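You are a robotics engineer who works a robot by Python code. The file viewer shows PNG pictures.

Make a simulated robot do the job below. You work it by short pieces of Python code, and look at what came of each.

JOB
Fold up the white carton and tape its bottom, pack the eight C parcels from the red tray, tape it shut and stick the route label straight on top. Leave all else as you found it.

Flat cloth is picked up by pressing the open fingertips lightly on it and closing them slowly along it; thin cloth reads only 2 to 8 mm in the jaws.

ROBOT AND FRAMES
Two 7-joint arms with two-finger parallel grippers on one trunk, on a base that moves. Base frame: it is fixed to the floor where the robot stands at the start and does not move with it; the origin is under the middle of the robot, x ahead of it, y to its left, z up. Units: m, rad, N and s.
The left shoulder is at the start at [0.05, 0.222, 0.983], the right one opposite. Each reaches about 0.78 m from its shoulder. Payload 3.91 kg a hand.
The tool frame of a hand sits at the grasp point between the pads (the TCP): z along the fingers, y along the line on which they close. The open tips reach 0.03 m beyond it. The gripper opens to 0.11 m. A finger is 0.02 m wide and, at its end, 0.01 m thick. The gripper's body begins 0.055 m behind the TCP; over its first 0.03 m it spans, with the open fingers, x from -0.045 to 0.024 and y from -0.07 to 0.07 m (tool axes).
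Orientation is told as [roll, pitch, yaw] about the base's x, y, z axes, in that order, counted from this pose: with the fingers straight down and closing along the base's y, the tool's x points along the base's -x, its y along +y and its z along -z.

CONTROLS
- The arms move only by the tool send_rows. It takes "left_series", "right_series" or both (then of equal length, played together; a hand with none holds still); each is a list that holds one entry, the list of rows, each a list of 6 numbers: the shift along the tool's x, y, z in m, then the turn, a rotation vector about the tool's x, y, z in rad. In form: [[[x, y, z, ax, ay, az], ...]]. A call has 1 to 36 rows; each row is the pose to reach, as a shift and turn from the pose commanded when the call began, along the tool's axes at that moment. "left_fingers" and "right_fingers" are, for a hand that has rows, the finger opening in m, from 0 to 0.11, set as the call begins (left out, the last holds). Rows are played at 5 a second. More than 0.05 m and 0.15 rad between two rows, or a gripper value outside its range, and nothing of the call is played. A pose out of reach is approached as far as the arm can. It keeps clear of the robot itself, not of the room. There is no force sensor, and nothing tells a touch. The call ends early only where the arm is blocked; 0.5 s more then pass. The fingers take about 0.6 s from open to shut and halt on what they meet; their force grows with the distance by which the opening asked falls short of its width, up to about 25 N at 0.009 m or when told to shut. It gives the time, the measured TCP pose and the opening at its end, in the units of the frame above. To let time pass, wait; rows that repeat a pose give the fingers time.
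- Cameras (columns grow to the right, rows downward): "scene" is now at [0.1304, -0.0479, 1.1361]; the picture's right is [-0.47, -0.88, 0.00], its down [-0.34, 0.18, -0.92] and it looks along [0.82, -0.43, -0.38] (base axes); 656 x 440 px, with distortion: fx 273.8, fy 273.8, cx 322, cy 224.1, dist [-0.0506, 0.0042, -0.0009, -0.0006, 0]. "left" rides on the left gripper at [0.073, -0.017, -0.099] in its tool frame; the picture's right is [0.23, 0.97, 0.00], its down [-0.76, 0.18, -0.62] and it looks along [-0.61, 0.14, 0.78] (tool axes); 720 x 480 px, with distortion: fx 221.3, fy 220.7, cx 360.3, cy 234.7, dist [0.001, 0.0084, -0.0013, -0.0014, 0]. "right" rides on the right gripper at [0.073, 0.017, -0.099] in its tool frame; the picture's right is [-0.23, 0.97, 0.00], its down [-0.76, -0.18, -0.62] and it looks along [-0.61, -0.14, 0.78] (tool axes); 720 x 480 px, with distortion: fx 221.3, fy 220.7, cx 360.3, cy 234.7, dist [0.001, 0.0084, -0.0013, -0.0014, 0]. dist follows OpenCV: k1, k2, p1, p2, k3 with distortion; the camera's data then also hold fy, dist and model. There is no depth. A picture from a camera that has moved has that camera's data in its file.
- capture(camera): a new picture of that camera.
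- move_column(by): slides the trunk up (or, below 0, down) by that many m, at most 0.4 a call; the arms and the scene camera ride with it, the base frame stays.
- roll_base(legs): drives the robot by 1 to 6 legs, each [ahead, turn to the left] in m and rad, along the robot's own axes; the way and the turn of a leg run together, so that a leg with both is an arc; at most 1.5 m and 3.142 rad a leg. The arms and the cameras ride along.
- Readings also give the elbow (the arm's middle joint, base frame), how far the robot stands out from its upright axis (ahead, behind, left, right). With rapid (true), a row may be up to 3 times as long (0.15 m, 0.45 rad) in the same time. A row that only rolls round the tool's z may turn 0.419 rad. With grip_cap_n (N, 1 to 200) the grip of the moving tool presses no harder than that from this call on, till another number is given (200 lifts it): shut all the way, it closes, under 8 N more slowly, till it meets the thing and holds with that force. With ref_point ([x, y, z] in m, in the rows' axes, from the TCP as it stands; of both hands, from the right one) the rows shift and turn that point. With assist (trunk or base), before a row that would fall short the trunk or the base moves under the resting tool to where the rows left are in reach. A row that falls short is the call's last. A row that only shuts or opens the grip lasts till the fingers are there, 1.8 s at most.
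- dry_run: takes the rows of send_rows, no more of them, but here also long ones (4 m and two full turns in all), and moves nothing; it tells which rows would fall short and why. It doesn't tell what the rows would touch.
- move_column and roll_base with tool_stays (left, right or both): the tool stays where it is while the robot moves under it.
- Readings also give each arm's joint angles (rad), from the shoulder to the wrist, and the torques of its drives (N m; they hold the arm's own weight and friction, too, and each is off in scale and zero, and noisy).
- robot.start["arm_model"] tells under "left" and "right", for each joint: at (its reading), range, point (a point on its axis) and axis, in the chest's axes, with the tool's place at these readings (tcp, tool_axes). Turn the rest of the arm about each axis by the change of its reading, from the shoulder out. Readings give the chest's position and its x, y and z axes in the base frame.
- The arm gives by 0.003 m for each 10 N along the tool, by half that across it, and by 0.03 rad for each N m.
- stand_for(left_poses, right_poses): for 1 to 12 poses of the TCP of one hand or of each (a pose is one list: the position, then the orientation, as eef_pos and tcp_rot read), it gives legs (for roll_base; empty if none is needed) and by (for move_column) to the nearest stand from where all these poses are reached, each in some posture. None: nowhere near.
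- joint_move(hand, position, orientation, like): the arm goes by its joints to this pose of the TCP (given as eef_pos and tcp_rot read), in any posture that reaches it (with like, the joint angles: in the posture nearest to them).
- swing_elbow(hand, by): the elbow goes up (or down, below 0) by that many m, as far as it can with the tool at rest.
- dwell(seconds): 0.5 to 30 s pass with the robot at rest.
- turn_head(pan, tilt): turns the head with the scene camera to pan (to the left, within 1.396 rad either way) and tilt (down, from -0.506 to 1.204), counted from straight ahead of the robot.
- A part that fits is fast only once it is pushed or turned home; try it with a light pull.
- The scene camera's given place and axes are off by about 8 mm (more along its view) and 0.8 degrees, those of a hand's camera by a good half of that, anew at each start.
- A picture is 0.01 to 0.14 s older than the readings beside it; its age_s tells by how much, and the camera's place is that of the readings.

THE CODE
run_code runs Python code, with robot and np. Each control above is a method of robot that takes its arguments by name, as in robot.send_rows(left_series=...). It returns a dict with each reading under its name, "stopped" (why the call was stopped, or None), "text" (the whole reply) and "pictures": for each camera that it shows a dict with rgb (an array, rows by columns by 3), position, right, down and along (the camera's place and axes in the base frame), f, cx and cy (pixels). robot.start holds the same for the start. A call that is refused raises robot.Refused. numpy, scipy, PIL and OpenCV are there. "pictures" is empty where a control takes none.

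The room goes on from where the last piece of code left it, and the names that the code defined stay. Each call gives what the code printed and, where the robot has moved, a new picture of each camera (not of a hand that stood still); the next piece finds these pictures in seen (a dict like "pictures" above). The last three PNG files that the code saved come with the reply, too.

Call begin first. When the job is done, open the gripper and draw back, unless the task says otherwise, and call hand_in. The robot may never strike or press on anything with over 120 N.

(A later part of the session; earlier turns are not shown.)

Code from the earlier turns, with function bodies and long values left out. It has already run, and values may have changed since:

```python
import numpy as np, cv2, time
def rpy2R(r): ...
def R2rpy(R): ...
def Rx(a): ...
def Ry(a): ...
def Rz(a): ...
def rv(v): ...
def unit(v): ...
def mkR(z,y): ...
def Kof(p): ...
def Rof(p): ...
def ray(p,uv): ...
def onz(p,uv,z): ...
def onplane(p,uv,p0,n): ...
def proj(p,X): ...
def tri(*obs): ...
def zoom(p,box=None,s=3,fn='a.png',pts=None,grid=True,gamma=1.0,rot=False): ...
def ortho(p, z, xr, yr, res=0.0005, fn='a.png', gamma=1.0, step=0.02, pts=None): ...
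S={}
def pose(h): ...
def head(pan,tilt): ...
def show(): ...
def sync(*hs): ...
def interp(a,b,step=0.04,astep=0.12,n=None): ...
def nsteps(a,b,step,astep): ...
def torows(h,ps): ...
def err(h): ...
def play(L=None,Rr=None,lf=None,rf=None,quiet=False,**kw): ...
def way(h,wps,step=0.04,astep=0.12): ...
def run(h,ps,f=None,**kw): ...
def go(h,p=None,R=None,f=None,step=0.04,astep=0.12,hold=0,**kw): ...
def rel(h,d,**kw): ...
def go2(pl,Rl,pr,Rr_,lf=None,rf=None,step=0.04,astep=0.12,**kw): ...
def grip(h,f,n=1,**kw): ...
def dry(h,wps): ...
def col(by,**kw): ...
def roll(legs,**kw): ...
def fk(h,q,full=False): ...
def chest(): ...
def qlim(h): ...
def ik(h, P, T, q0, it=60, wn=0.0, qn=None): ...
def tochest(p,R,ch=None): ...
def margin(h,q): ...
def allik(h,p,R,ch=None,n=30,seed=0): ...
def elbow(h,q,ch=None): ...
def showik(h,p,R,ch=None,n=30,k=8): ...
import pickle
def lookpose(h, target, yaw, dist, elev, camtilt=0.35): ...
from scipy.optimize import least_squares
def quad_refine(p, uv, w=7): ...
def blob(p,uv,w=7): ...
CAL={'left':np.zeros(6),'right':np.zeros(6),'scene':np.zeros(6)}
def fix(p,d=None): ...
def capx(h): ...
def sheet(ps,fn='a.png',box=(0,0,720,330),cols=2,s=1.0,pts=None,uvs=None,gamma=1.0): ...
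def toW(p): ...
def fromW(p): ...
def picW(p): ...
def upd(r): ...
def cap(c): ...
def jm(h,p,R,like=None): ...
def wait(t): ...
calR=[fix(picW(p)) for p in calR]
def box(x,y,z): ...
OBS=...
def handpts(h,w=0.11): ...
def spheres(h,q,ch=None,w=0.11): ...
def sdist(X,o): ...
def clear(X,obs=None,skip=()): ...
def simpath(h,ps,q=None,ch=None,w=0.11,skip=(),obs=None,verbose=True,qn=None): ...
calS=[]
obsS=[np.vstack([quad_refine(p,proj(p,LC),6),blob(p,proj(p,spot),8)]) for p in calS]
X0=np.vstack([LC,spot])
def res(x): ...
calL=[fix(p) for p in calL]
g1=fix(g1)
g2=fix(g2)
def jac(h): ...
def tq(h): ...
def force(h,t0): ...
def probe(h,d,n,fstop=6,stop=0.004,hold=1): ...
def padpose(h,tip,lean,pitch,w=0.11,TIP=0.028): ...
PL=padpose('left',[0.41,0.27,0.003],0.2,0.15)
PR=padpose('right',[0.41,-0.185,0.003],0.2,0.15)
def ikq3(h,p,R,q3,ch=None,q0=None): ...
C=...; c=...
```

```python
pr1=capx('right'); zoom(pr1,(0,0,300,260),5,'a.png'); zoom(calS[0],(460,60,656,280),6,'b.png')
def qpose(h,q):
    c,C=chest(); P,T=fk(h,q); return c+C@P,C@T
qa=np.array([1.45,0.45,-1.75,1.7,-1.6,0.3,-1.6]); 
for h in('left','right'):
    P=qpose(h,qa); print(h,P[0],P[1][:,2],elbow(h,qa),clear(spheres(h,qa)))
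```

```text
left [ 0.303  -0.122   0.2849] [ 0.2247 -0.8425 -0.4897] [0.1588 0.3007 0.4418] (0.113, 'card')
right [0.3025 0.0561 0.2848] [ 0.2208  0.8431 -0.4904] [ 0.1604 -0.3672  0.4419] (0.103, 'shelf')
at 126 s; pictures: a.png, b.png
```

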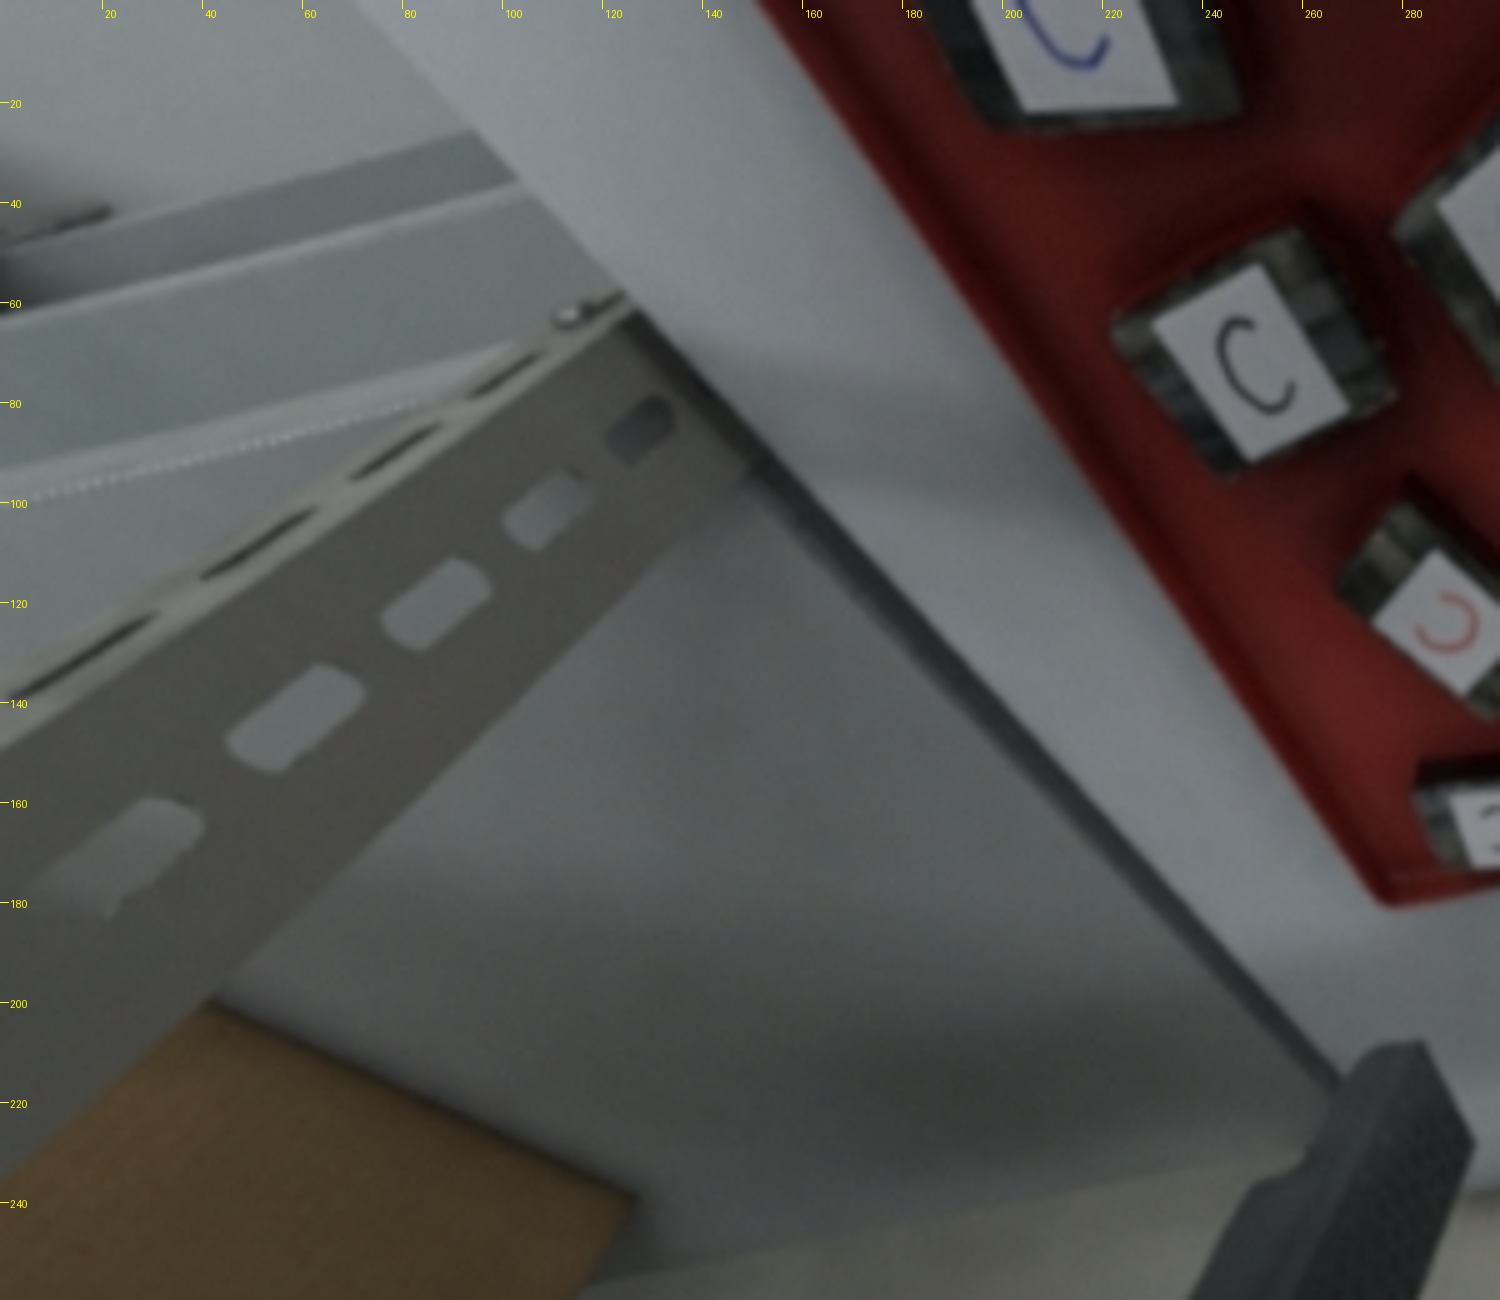

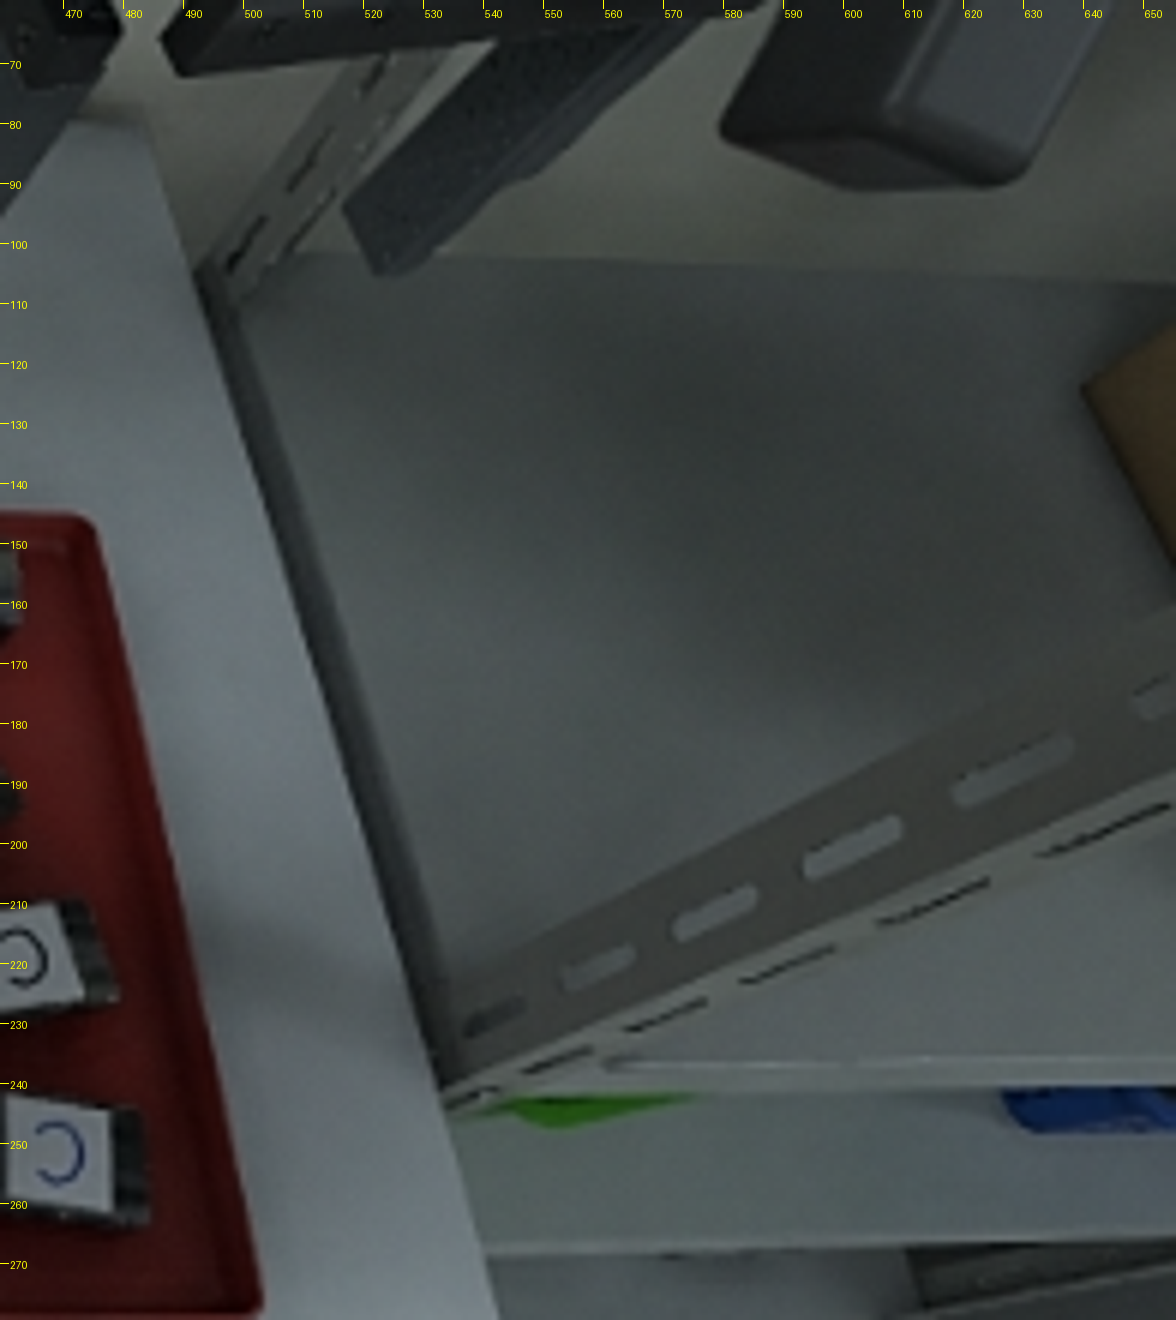

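```python
X1=X0+np.array([0.001,0,0.001])
ex=[]
for uvS,(pA,uA),(pB,uB) in [((379.2,175.8),(pr1,(379,116)),(calL[1],(206,150))),((196,176.5),(calL[0],(457,151)),(calL[1],(458.5,203))),((207,262.3),(calL[1],(507,58)),(calR[5],(494,62))),((156,118.5),(calL[0],(513,183.5)),(calR[1],(55,323)))]:
    X,e=tri((pA,uA),(pB,uB)); print(X,e); ex.append((X,uvS))
def res(d):
    r=[]
    for p,o in zip(calS,obsS): r.append(np.nan_to_num(proj(fix(p,d),X1)-o).ravel())
    for X,uv in ex: r.append(0.7*(proj(fix(calS[0],d),X)-uv))
    r.append(d[:3]/0.008*0.5); r.append(d[3:]/0.014*0.5)
    return np.concatenate(r)
so=least_squares(res,np.zeros(6),loss='soft_l1',x_scale=0.001); print(np.sqrt(np.mean(res(np.zeros(6))**2)),np.sqrt(np.mean(so.fun**2)),so.x, np.round(so.fun[40:48],1))
CAL['scene']=so.x; calS=[fix(p) for p in calS]
a=onz(pr1,(60,105),0.0)[:2]; b=onz(calS[0],(600,214),0.0)[:2]; oa=pr1['position'][:2]; ob=calS[0]['position'][:2]
t=np.linalg.solve(np.c_[a-oa,ob-b],ob-oa); print('post corner',oa+t[0]*(a-oa))
pickle.dump(CAL,open('cal.pkl','wb'))
qb=qa.copy(); qb[4]+=np.pi; qb[5]*=-1; qb[6]+=np.pi
go('right',[0.25,-0.30,0.33],rpy2R([0,-0.3,0.0]))
P=qpose('left',qa); go('left',*P); show()
```

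```text
[ 0.2657 -0.1667  0.0193] [0.001, 0.001]
[ 0.2816  0.2697 -0.0049] [0.0006, 0.0006]
[0.0714 0.2085 0.0014] [0.001, 0.001]
[0.224  0.2109 0.2606] [0.0024, 0.0024]
1.9754051435619506 0.4744978346043768 [-0.0045 -0.0045 -0.0061 -0.0012  0.0071  0.0128] [-0.4  0.6 -0.4  1.2  0.3  0.5 -2.7 -0.3]
post corner [ 0.1119 -0.5209]
right at [ 0.2495 -0.2979  0.3304] rpy [ 0.008 -0.301 -0.004] err mm [-0.5  2.1  0.4] rot [ 0.008 -0.001 -0.002] w 0.11
left at [ 0.3032 -0.1205  0.2842] rpy [-1.061  0.083  0.309] err mm [-0.3  1.7 -0.5] rot [-0.004 -0.002  0.002] w 0.1094
left [ 0.3032 -0.1205  0.2842] [-1.061  0.083  0.309] w 0.1094 q [1.426, 0.464, -1.709, 1.714, -1.634, 0.332, -1.587] elb [0.1607 0.3026 0.4315]
right [ 0.2494 -0.2977  0.3305] [ 0.008 -0.301 -0.004] w 0.11 q [1.487, 1.185, -1.335, 2.166, -1.754, 1.546, -2.169] elb [ 0.0169 -0.5254  0.4712]
base [-0.1639 -0.0355  0.003 ] chest [-0.164  -0.0355  0.4752] travel [-0.47, 0.013] t 130.4
at 130 s; pictures: scene, right, left
```

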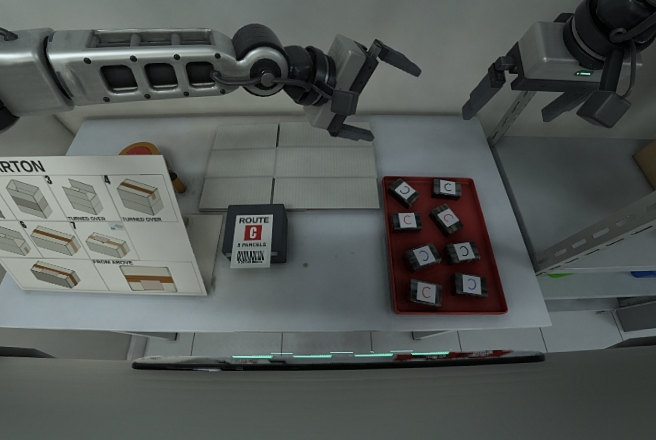

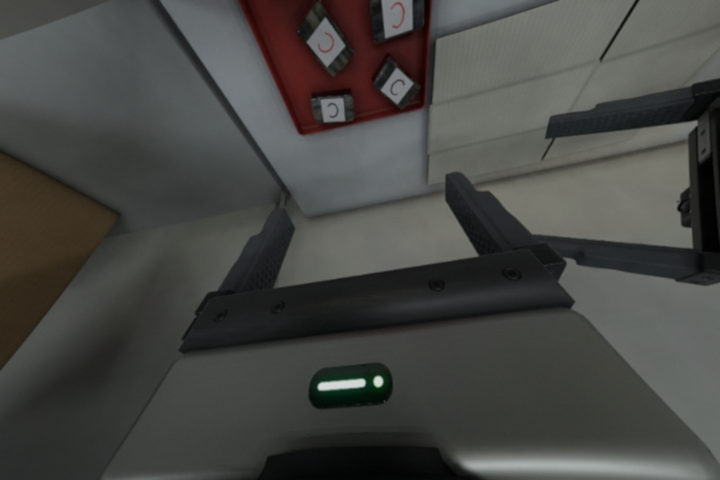

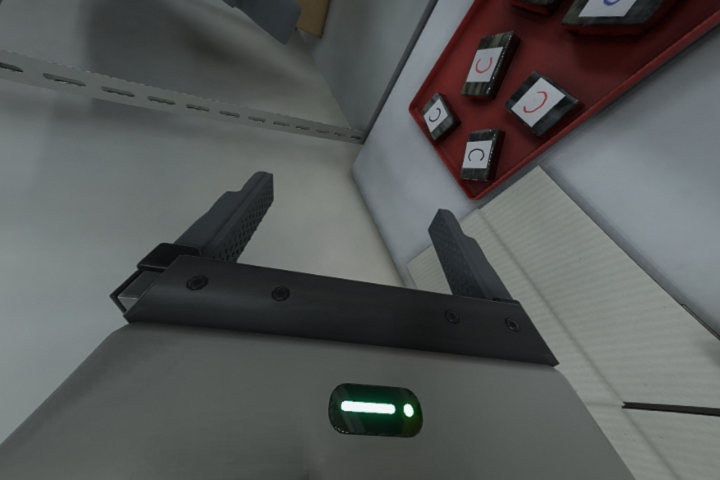

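```python
OBS['shelf']=box((0.11,0.6),(-1.5,-0.52),(-1,1.2))
OBS['card']=(np.array([0.148,0.42,0.1285]),OBS['card'][1],OBS['card'][2])
lib10=r'''
GUARD={'skip':['table','gun'],'min':0.006}
_play0=globals().get('_play0') or play
def play(L=None,Rr=None,lf=None,rf=None,quiet=False,skip=(),guard=True,**kw):
    if guard:
        for h,ps,f in(('left',L,lf),('right',Rr,rf)):
            if ps is None: continue
            w=max(S[h+'_width'],f or 0)
            qs,me,mm,worst=simpath(h,ps,w=w,skip=list(skip)+GUARD['skip'],verbose=False)
            if worst[0]<GUARD['min']: raise RuntimeError('guard %s %s ikerr %.3f'%(h,worst,me))
    ok=_play0(L,Rr,lf,rf,quiet=quiet,**kw)
    for h,ps in(('left',L),('right',Rr)):
        if ps is None: continue
        c=clear(spheres(h,S[h+'_joint angles'],w=S[h+'_width']),skip=list(skip)+GUARD['skip'])
        if c[0]<0.02 and not quiet: print('  near:',h,c)
    return ok
'''
open('lib10.py','w').write(lib10); exec(lib10)
jm('left',*qpose('left',qb),like=qb)
go('left',[0.28,0.18,0.36],rpy2R([0,-0.2,0.0]))
go('right',*qpose('right',qa))
jm('right',*qpose('right',qb),like=qb)
go('right',[0.28,-0.15,0.25],rpy2R([0,-0.2,0.0])); show()
```

```text
left at [ 0.3037 -0.1222  0.2817] [-1.053  0.083  0.31 ] q [1.436, 0.452, -1.738, 1.702, 1.525, -0.311, 1.548]
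left at [0.2787 0.178  0.3591] rpy [-0.002 -0.202  0.002] err mm [-1.3 -2.  -0.9] rot [-0.002 -0.002  0.002] w 0.1094
Traceback (most recent call last):
  File "code41", line 23, in <module>
    go('right',*qpose('right',qa))
    ~~^^^^^^^^^^^^^^^^^^^^^^^^^^^^
RuntimeError: guard right (-0.002, 'shelf', 3) ikerr 0.000
at 137 s; pictures: scene, left
```

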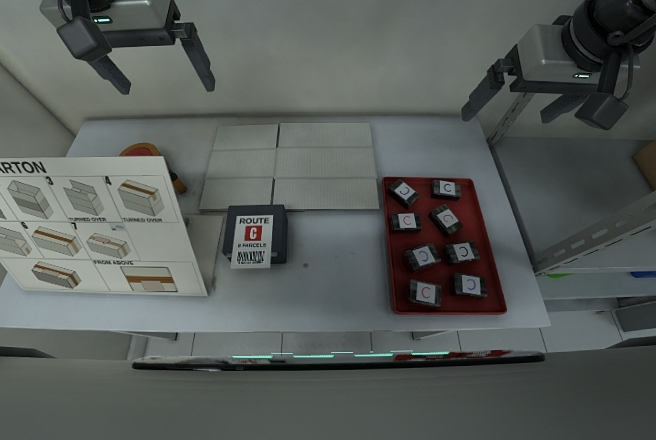

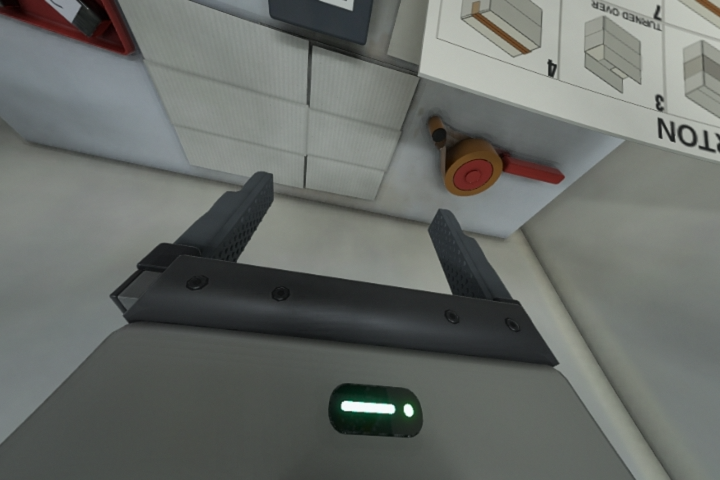

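```python
for wp in ([([0.2,-0.2,0.22],rpy2R([0,-0.1,0])),([0.25,-0.08,0.22],None)],[([0.25,-0.25,0.15],rpy2R([0,-0.1,0])),([0.25,-0.08,0.2],None)]):
    simpath('right',way('right',wp+[qpose('right',qa)]),skip=('table','gun'))
run('right',way('right',[([0.25,-0.25,0.15],rpy2R([0,-0.1,0])),([0.25,-0.08,0.2],None)])); show()
go('right',*qpose('right',qa))
jm('right',*qpose('right',qb),like=qb)
go('right',[0.30,-0.12,0.2],rpy2R([0,-0.1,0.0])); show()
```

```text
right n 18 ikerr 0.000 margin 0.31 clear (0.0, 'shelf', 2) q [ 0.99  0.4  -1.17  1.7  -1.85  0.73 -1.74]
right n 20 ikerr 0.000 margin 0.37 clear (0.005, 'shelf', 4) q [ 0.98  0.4  -1.15  1.7  -1.86  0.74 -1.74]
Traceback (most recent call last):
  File "code42", line 3, in <module>
    run('right',way('right',[([0.25,-0.25,0.15],rpy2R([0,-0.1,0])),([0.25,-0.08,0.2],None)])); show()
    ~~~^^^^^^^^^^^^^^^^^^^^^^^^^^^^^^^^^^^^^^^^^^^^^^^^^^^^^^^^^^^^^^^^^^^^^^^^^^^^^^^^^^^^^^
RuntimeError: guard right (0.005, 'shelf', 4) ikerr 0.000
at 137 s; pictures: none, as the robot has not moved
```

```python
def swing(h,by):
    upd(robot.swing_elbow(hand=h,by=float(by))); print(h,'q',S[h+'_joint angles'],'elb',S[h+'_elbow'],clear(spheres(h,S[h+'_joint angles']),skip=('table','gun')))
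swing('right',0.10)
ps=way('right',[([0.25,-0.12,0.25],rpy2R([0,-0.1,0]))]); simpath('right',ps,skip=('table','gun'))
run('right',ps[:3]); show()
```

```text
right q [2.34, 1.079, -2.33, 2.166, -1.574, 1.171, -2.133] elb [ 0.0072 -0.514   0.5693] (0.041, 'shelf')
right n 5 ikerr 0.000 margin 0.26 clear (0.02, 'shelf', 1) q [ 1.98  0.41 -2.18  1.91 -1.44  1.04 -1.76]
right at [ 0.2498 -0.1908  0.2823] rpy [ 0.004 -0.181 -0.007] err mm [-0.2  1.2  0.3] rot [ 0.004 -0.001 -0.006] w 0.11
left [0.2787 0.1775 0.3588] [-0.002 -0.202  0.002] w 0.1094 q [2.011, 0.902, -1.878, 1.948, 1.665, -1.405, 1.014] elb [0.0713 0.4068 0.554 ]
right [ 0.2498 -0.1908  0.2823] [ 0.004 -0.181 -0.007] w 0.11 q [2.023, 0.71, -2.126, 2.066, -1.562, 1.145, -1.838] elb [ 0.1034 -0.4401  0.5679]
base [-0.1639 -0.0355  0.003 ] chest [-0.1621 -0.0359  0.4761] travel [-0.47, 0.013] t 140.2
at 140 s; pictures: scene, right
```

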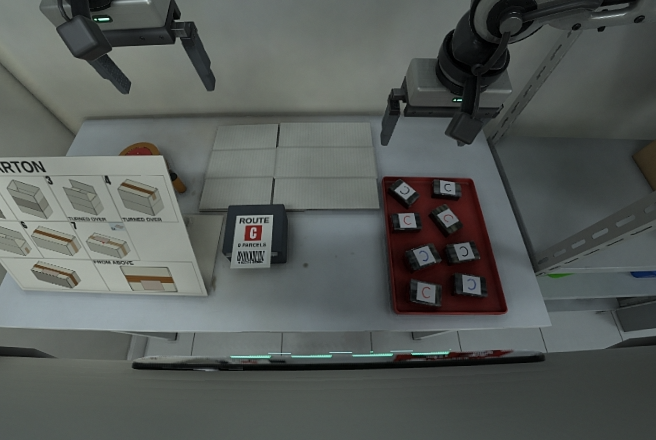

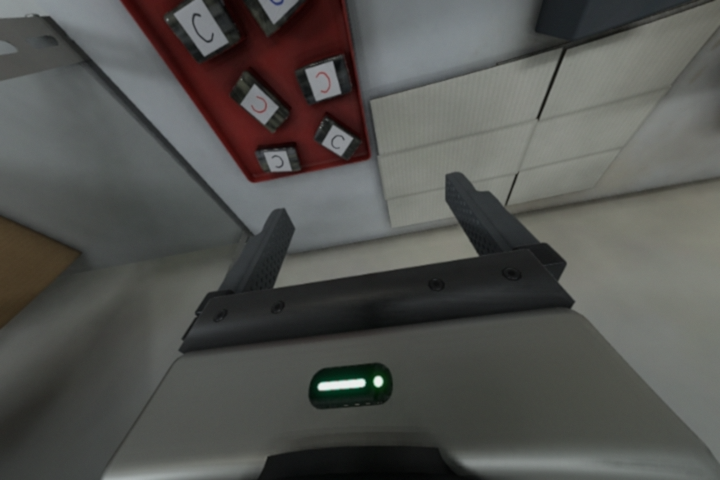

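```python
go('right',[0.25,-0.10,0.25],rpy2R([0,-0.1,0]))
qa2=np.array([1.65,0.35,-2.1,1.7,-1.5,0.3,-1.6]); qb2=qa2.copy(); qb2[4]+=np.pi; qb2[5]*=-1; qb2[6]+=np.pi
go('right',*qpose('right',qa2))
jm('right',*qpose('right',qb2),like=qb2)
go('right',[0.33,-0.12,0.17],rpy2R([0,-0.1,0.0]))
go('left',[0.34,0.17,0.25],rpy2R([0,0,0.0]))
roll([[0.025,0]]); show()
e1=capx('left'); e2=capx('right')
```

```text
right at [ 0.2502 -0.0997  0.2507] rpy [ 0.002 -0.104 -0.004] err mm [0.2 0.3 0.7] rot [ 0.002 -0.004 -0.004] w 0.11
right at [0.282  0.0244 0.2129] rpy [ 0.768  0.03  -0.249] err mm [-0.  -2.   2.6] rot [ 0.004 -0.001 -0.   ] w 0.11
right at [0.2804 0.0256 0.2158] [ 0.765  0.034 -0.247] q [1.583, 0.38, -2.023, 1.695, 1.588, -0.361, 1.538]
right at [ 0.3304 -0.1209  0.1717] rpy [ 0.002 -0.1   -0.001] err mm [ 0.4 -0.9  1.7] rot [ 0.002 -0.    -0.001] w 0.11
left at [0.3408 0.1697 0.249 ] rpy [-0.003 -0.004  0.   ] err mm [ 0.8 -0.3 -1. ] rot [-0.003 -0.004 -0.   ] w 0.1094
STOPPED: stopped in leg 1: the robot was blocked (the scanner: something stands in the base's way); the commanded pose is now the measured one
base [-0.1635 -0.0386  0.003 ]
left [0.3441 0.1683 0.2493] [-0.003 -0.006 -0.   ] w 0.1094 q [1.726, 0.656, -1.946, 1.501, 1.717, -1.299, 0.801] elb [0.1352 0.3535 0.5144]
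right [ 0.3342 -0.1199  0.1712] [ 0.002 -0.1   -0.001] w 0.11 q [1.712, 0.293, -2.201, 1.468, 1.691, -0.96, 1.129] elb [ 0.1803 -0.3244  0.5091]
base [-0.1635 -0.0386  0.003 ] chest [-0.16   -0.0352  0.4818] travel [-0.475, 0.007] t 154.8
at 155 s; pictures: scene, right, left
```

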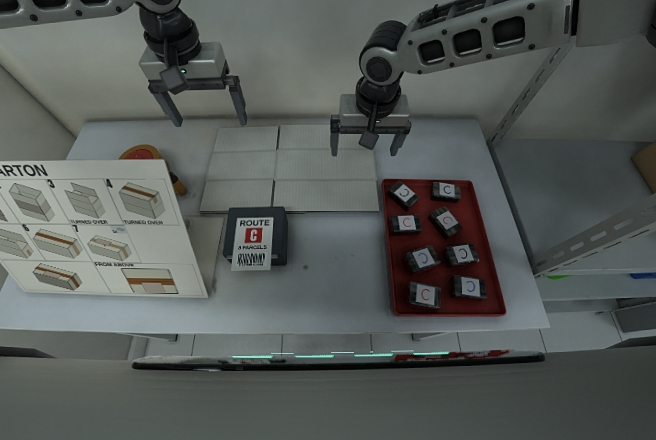

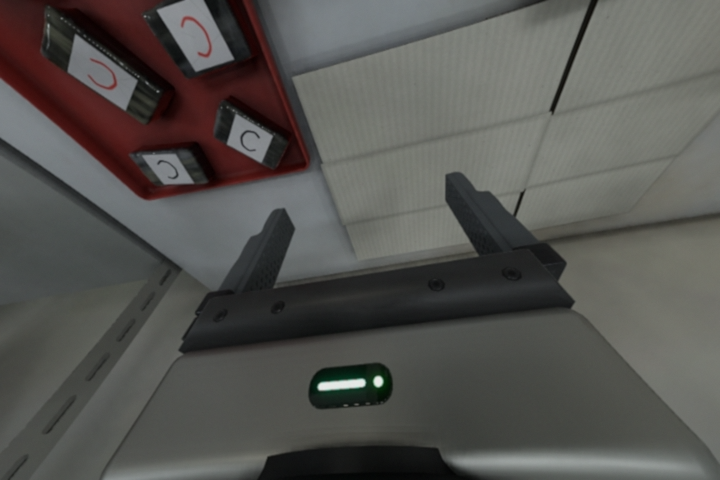

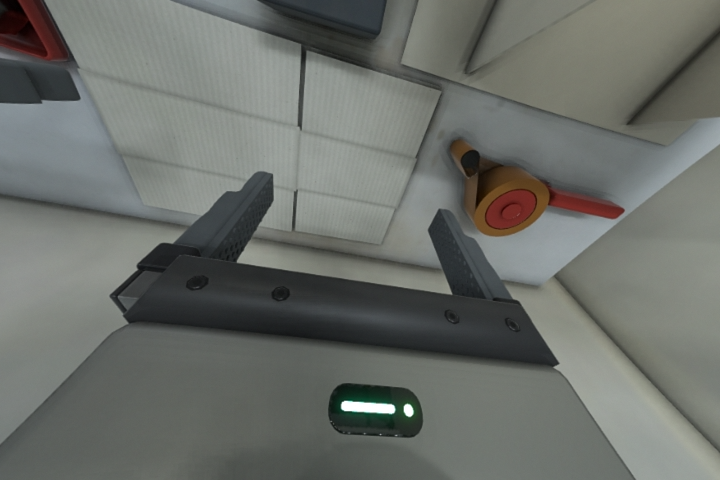

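```python
ortho(e1,0.006,(0.25,0.58),(0.0,0.36),res=0.0003,fn='a.png',step=0.02)
ortho(e2,0.006,(0.25,0.58),(-0.26,0.1),res=0.0003,fn='b.png',step=0.02)
for xt in(0.385,0.41):
  for lean,pitch in [(0.15,0.0),(0.1,0.05),(0.0,0.0),(0.0,0.05),(-0.1,0.05)]:
    for q3 in(-2.0,-2.4):
      P=padpose('left',[xt,0.268,0.002],lean,pitch)
      q,e=ikq3('left',*P,q3)
      print(xt,lean,pitch,np.round(q,2),'e %.3f m %.2f'%(e,margin('left',q).min()),clear(spheres('left',q),skip=('table','gun')),np.round(elbow('left',q),2))
```

```text
0.385 0.15 0.0 [ 1.23  0.44 -1.96  0.74  1.94 -0.95  0.2 ] e 0.000 m 0.60 (0.019, 'card') [0.15 0.3  0.38]
0.385 0.15 0.0 [ 1.33  0.39 -2.27  0.74  2.26 -0.86  0.13] e 0.000 m 0.29 (0.032, 'card') [0.16 0.29 0.4 ]
0.385 0.1 0.05 [ 1.24  0.47 -1.98  0.84  1.82 -0.88  0.32] e 0.000 m 0.59 (0.018, 'card') [0.15 0.31 0.39]
0.385 0.1 0.05 [ 1.35  0.41 -2.29  0.84  2.12 -0.77  0.26] e 0.000 m 0.28 (0.028, 'card') [0.16 0.29 0.41]
0.385 0.0 0.0 [ 1.23  0.38 -1.99  0.73  1.77 -0.97  0.36] e 0.000 m 0.58 (0.017, 'card') [0.15 0.28 0.38]
0.385 0.0 0.0 [ 1.32  0.32 -2.31  0.73  2.08 -0.87  0.32] e 0.000 m 0.26 (0.03, 'card') [0.16 0.27 0.4 ]
0.385 0.0 0.05 [ 1.24  0.42 -2.    0.83  1.7  -0.91  0.44] e 0.000 m 0.57 (0.016, 'card') [0.15 0.29 0.38]
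0.385 0.0 0.05 [ 1.35  0.36 -2.32  0.84  2.   -0.79  0.4 ] e 0.000 m 0.25 (0.027, 'card') [0.16 0.28 0.41]
0.385 -0.1 0.05 [ 1.23  0.37 -2.01  0.81  1.59 -0.95  0.54] e 0.000 m 0.55 (0.012, 'card') [0.15 0.28 0.38]
0.385 -0.1 0.05 [ 1.34  0.3  -2.34  0.81  1.9  -0.83  0.51] e 0.000 m 0.23 (0.025, 'card') [0.17 0.26 0.4 ]
0.41 0.15 0.0 [ 1.18  0.27 -1.94  0.37  2.06 -1.04  0.  ] e 0.000 m 0.34 (0.018, 'card') [0.16 0.25 0.36]
0.41 0.15 0.0 [ 1.23  0.24 -2.27  0.37  2.39 -1.   -0.04] e 0.000 m 0.30 (0.024, 'card') [0.16 0.24 0.37]
0.41 0.1 0.05 [ 1.21  0.35 -1.96  0.58  1.93 -0.94  0.16] e 0.000 m 0.54 (0.019, 'card') [0.15 0.27 0.37]
0.41 0.1 0.05 [ 1.29  0.3  -2.28  0.58  2.25 -0.86  0.11] e 0.000 m 0.29 (0.029, 'card') [0.16 0.26 0.39]
0.41 0.0 0.0 [ 1.17  0.21 -1.97  0.37  1.88 -1.04  0.15] e 0.000 m 0.33 (0.016, 'card') [0.16 0.23 0.36]
0.41 0.0 0.0 [ 1.23  0.18 -2.3   0.37  2.22 -0.98  0.12] e 0.000 m 0.27 (0.021, 'card') [0.16 0.23 0.37]
0.41 0.0 0.05 [ 1.2   0.3  -1.98  0.56  1.81 -0.95  0.27] e 0.000 m 0.53 (0.017, 'card') [0.16 0.26 0.37]
0.41 0.0 0.05 [ 1.28  0.25 -2.3   0.57  2.14 -0.87  0.23] e 0.000 m 0.26 (0.026, 'card') [0.17 0.25 0.39]
0.41 -0.1 0.05 [ 1.19  0.24 -2.    0.52  1.71 -0.98  0.35] e 0.000 m 0.48 (0.012, 'card') [0.16 0.24 0.37]
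0.41 -0.1 0.05 [ 1.26  0.19 -2.32  0.52  2.04 -0.9   0.32] e 0.000 m 0.24 (0.021, 'card') [0.17 0.23 0.38]
at 155 s; pictures: a.png, b.png
```

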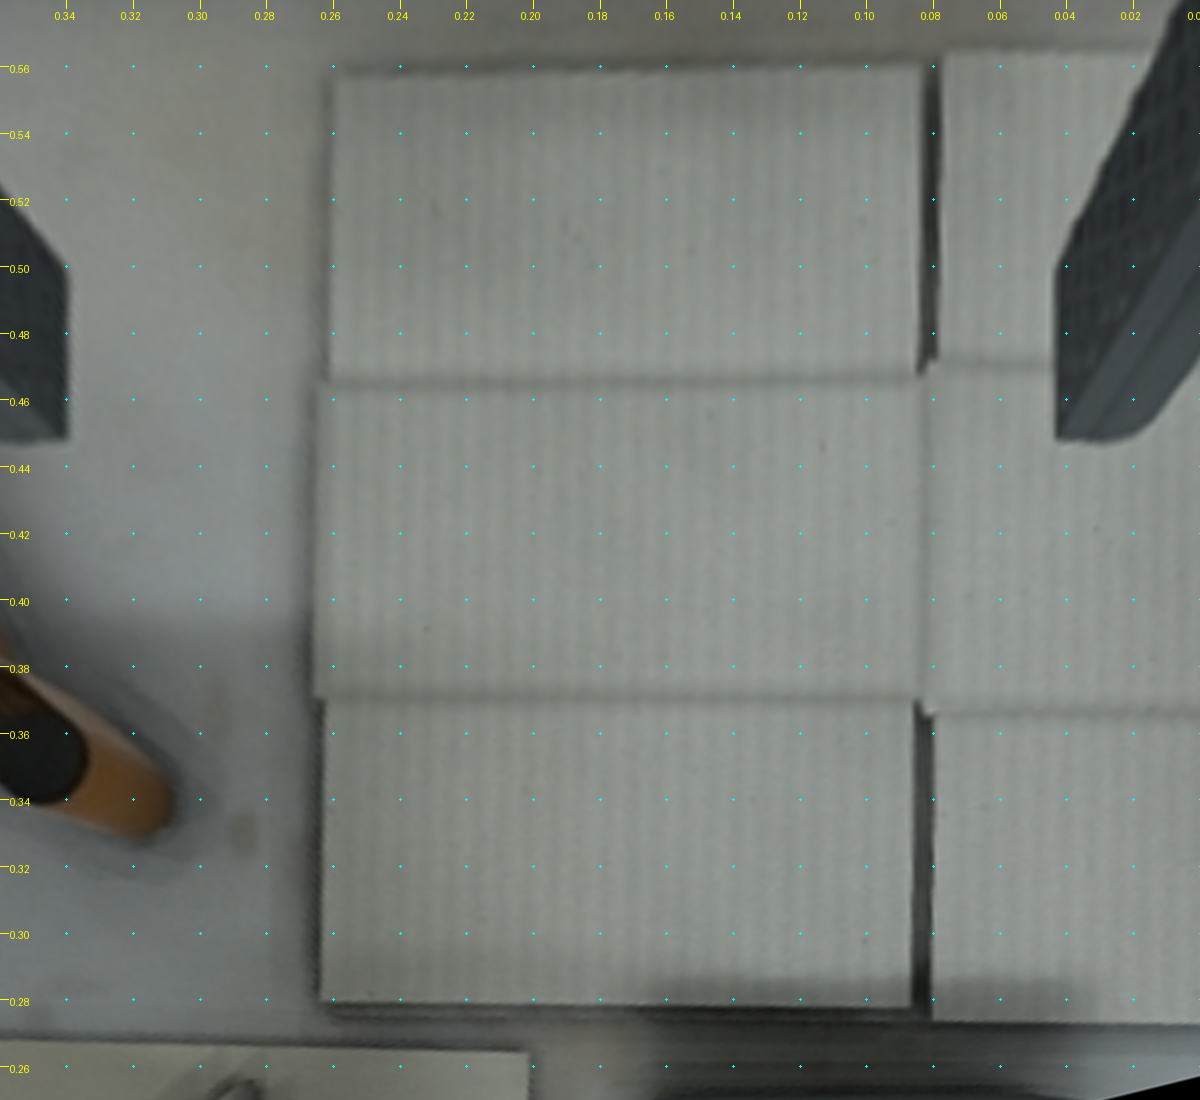

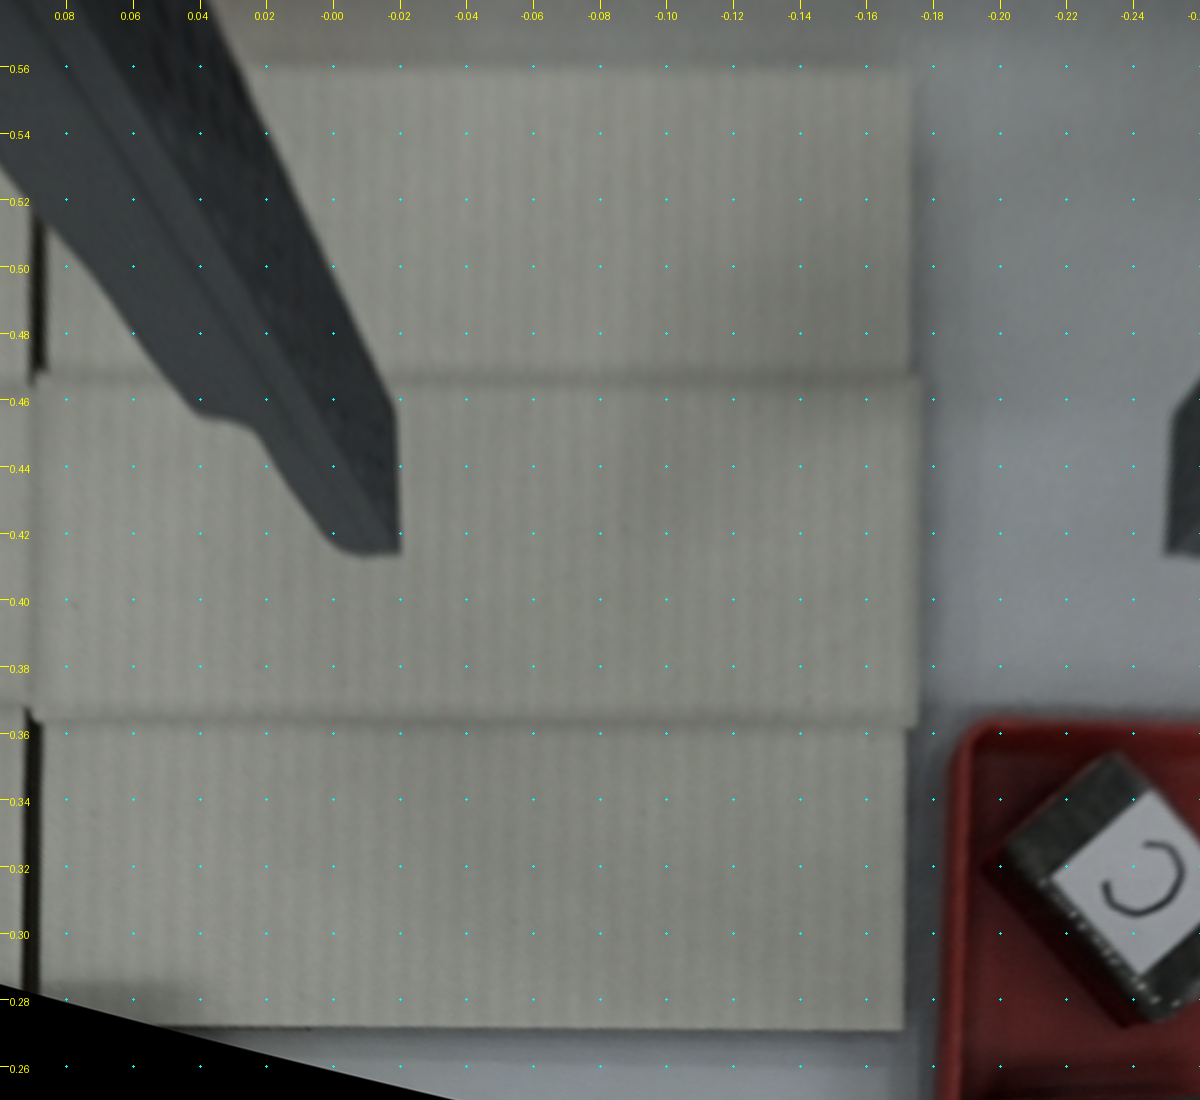

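```python
zoom(e2,(270,50,400,270),6,'a.png',gamma=0.8); zoom(e1,(20,0,460,260),3.8,'b.png',gamma=0.8); zoom(calL[-1],(120,100,360,260),6.5,'c.png',gamma=0.8)
```

```text
at 155 s; pictures: a.png, b.png, c.png
```

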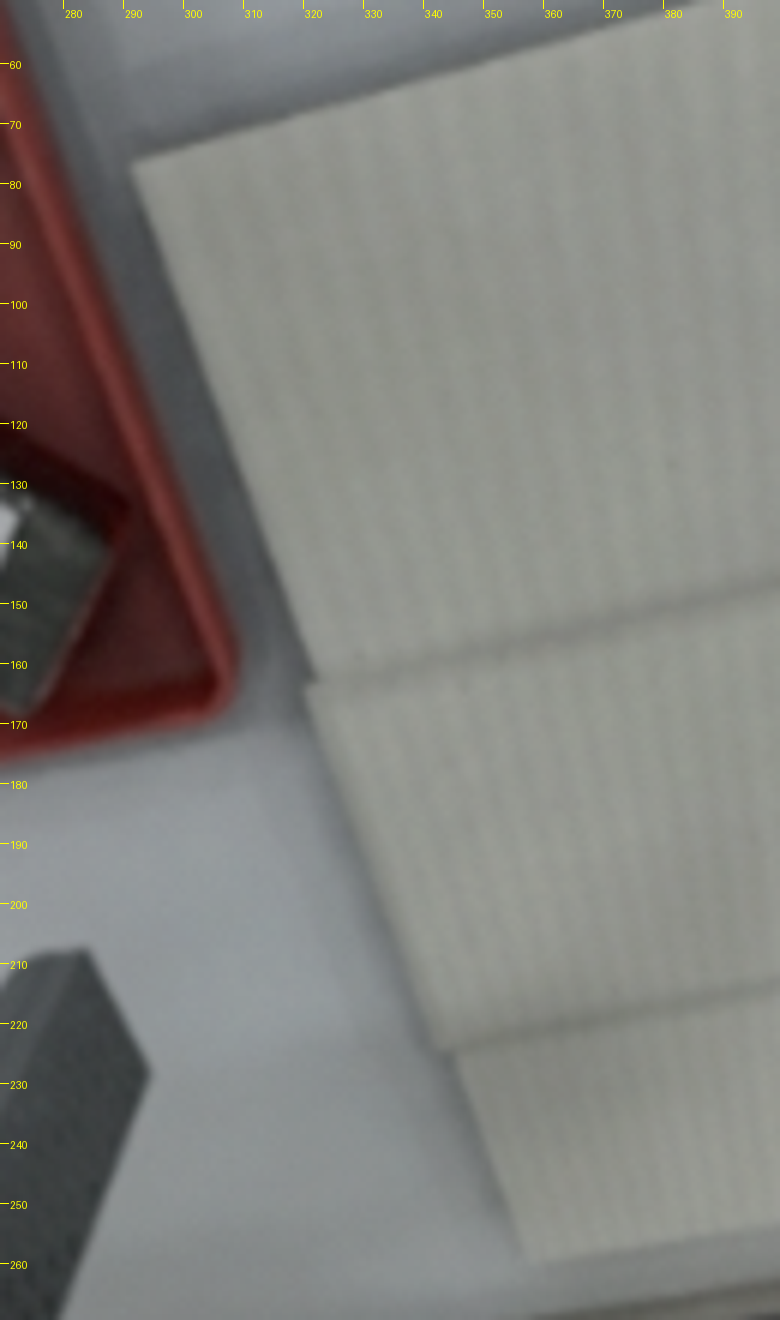

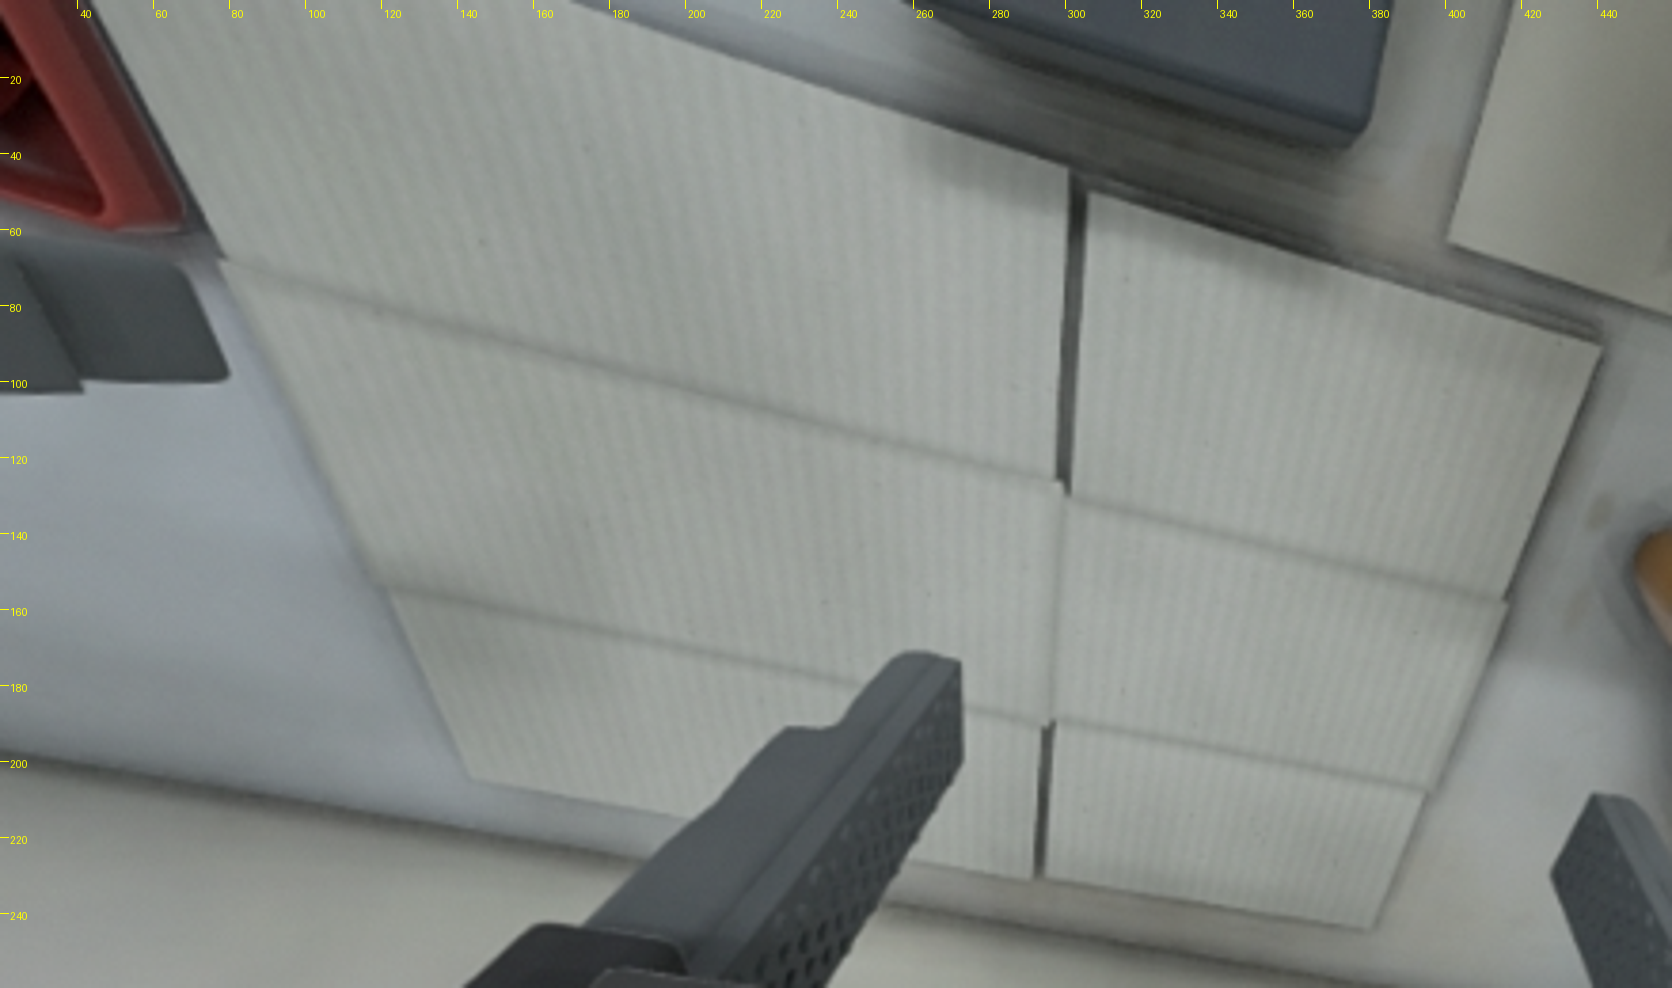

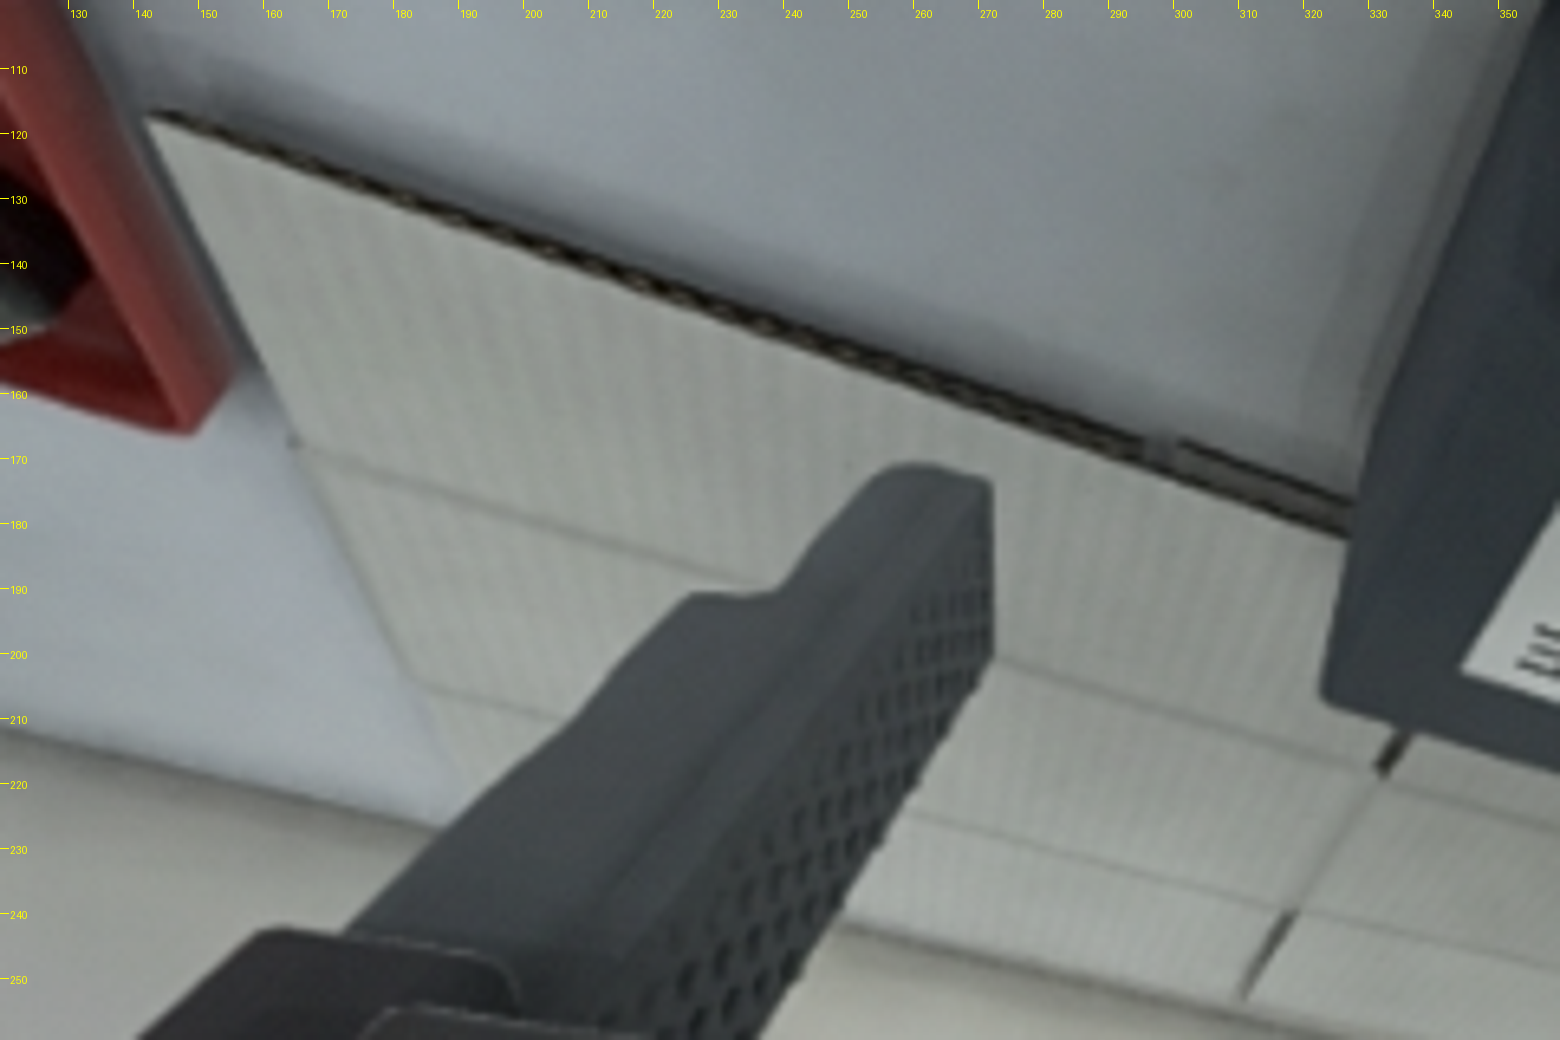

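```python
print('C front body',tri((e2,(320.3,164)),(e1,(77.5,68)),(calL[-1],(164.5,168.5))))
print('C back body',tri((e2,(342.5,224.5)),(e1,(118,152.5)),(calL[-1],(183.5,205))))
print('C flap front',tri((e2,(291.3,76.5)),(calL[-1],(142.3,117.7)),(calL[1],(206,150.5))))
print('B front',tri((e2,(553,112)),(e1,(299.5,128)),(calL[-1],(332,218.5))))
print('A front body',tri((e1,(416.7,158)),(g2,(318.5,111)),(g1,(332.5,108))))
print('A back body',tri((e1,(397,208.3)),(g1,(290.5,166.5))))
# fingertip pad corners in the tool frame (ray meets the pad plane y=+-w/2)
for p,uvs in ((e1,[((272,174),-1),((272.3,201),-1),((439,208.5),1),((428,229.5),1)]),(e2,[((284,207.5),-1),((294.5,228.5),-1),((445.3,174),1),((445.3,199),1)])):
    P,R=p['tool']
    for uv,s in uvs: print(p['cam'],R.T@(onplane(p,uv,P+R[:,1]*s*p['w']/2,R[:,1])-P))
```

```text
C front body (array([ 0.359 , -0.1726,  0.0171]), [0.0018, 0.0017, 0.0005])
C back body (array([ 0.4595, -0.1728,  0.0175]), [0.0021, 0.0021, 0.0011])
C flap front (array([ 0.2693, -0.1683,  0.0172]), [0.0007, 0.0004, 0.0004])
B front (array([0.3633, 0.0858, 0.015 ]), [0.0018, 0.0017, 0.0002])
A front body (array([0.3689, 0.2666, 0.0052]), [0.0016, 0.0004, 0.0017])
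A back body (array([0.464 , 0.2655, 0.0065]), [0.0012, 0.0012])
left [ 0.0098 -0.0547  0.021 ]
left [-0.0088 -0.0547  0.0204]
left [0.0088 0.0547 0.0231]
left [-0.0095  0.0547  0.023 ]
right [ 0.0094 -0.055   0.0304]
right [-0.0095 -0.055   0.0298]
right [0.0136 0.055  0.0222]
right [-0.0037  0.055   0.0215]
at 155 s; pictures: none, as the robot has not moved
```

```python
def rstop(tip,lean,pitch=0.2):
    R=Ry(-pitch)@Rx(lean)@rpy2R([0,0,np.pi/2])
    return np.array(tip)-R@np.array([-0.01,0,0.028]),R
P1=rstop([0.405,-0.182,0.08],0.0); P2=rstop([0.405,-0.182,0.012],0.0)
simpath('right',way('right',[P1,P2]),w=0,skip=('table','gun'))
print(dry('right',[P1,P2]))
Q1=padpose('left',[0.395,0.276,0.10],0.2,0.0); Q2=padpose('left',[0.395,0.276,0.006],0.2,0.0)
simpath('left',way('left',[Q1,Q2]),skip=('table','gun'))
print(dry('left',[Q1,Q2]))
go('right',*P1,f=0.0)
go('left',*Q1); swing('left',0.04); show()
```

```text
right n 16 ikerr 0.000 margin 0.35 clear (0.022, 'tray', 15) q [ 1.34  0.26 -2.19  0.94  1.63 -0.74 -0.77]
every row is in reach
left n 7 ikerr 0.000 margin 0.59 clear (0.018, 'card', 6) q [ 1.19  0.43 -1.83  0.62  1.94 -1.02  0.08]
every row is in reach
right at [ 0.3994 -0.1916  0.1064] rpy [-0.204 -0.003  1.573] err mm [-0.   0.4 -1. ] rot [ 0.003 -0.004  0.002] w 0.0
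left at [0.3948 0.2263 0.1392] rpy [-0.199 -0.001 -0.001] err mm [-0.2 -1.4  0.8] rot [ 0.001 -0.001 -0.001] w 0.1094
left q [1.555, 0.534, -2.253, 0.976, 2.224, -0.955, 0.194] elb [0.1512 0.3259 0.4697] (0.056, 'card')
left [0.3949 0.2265 0.1396] [-0.197 -0.003  0.001] w 0.1094 q [1.555, 0.534, -2.253, 0.976, 2.224, -0.955, 0.194] elb [0.1512 0.3259 0.4697]
right [ 0.3994 -0.192   0.1064] [-0.203 -0.002  1.573] w 0.0 q [1.475, 0.358, -2.149, 1.15, 1.567, -0.84, -0.689] elb [ 0.1738 -0.3462  0.4526]
base [-0.1635 -0.0386  0.003 ] chest [-0.1593 -0.0355  0.4894] travel [-0.475, 0.007] t 160.3
at 160 s; pictures: scene, right, left
```

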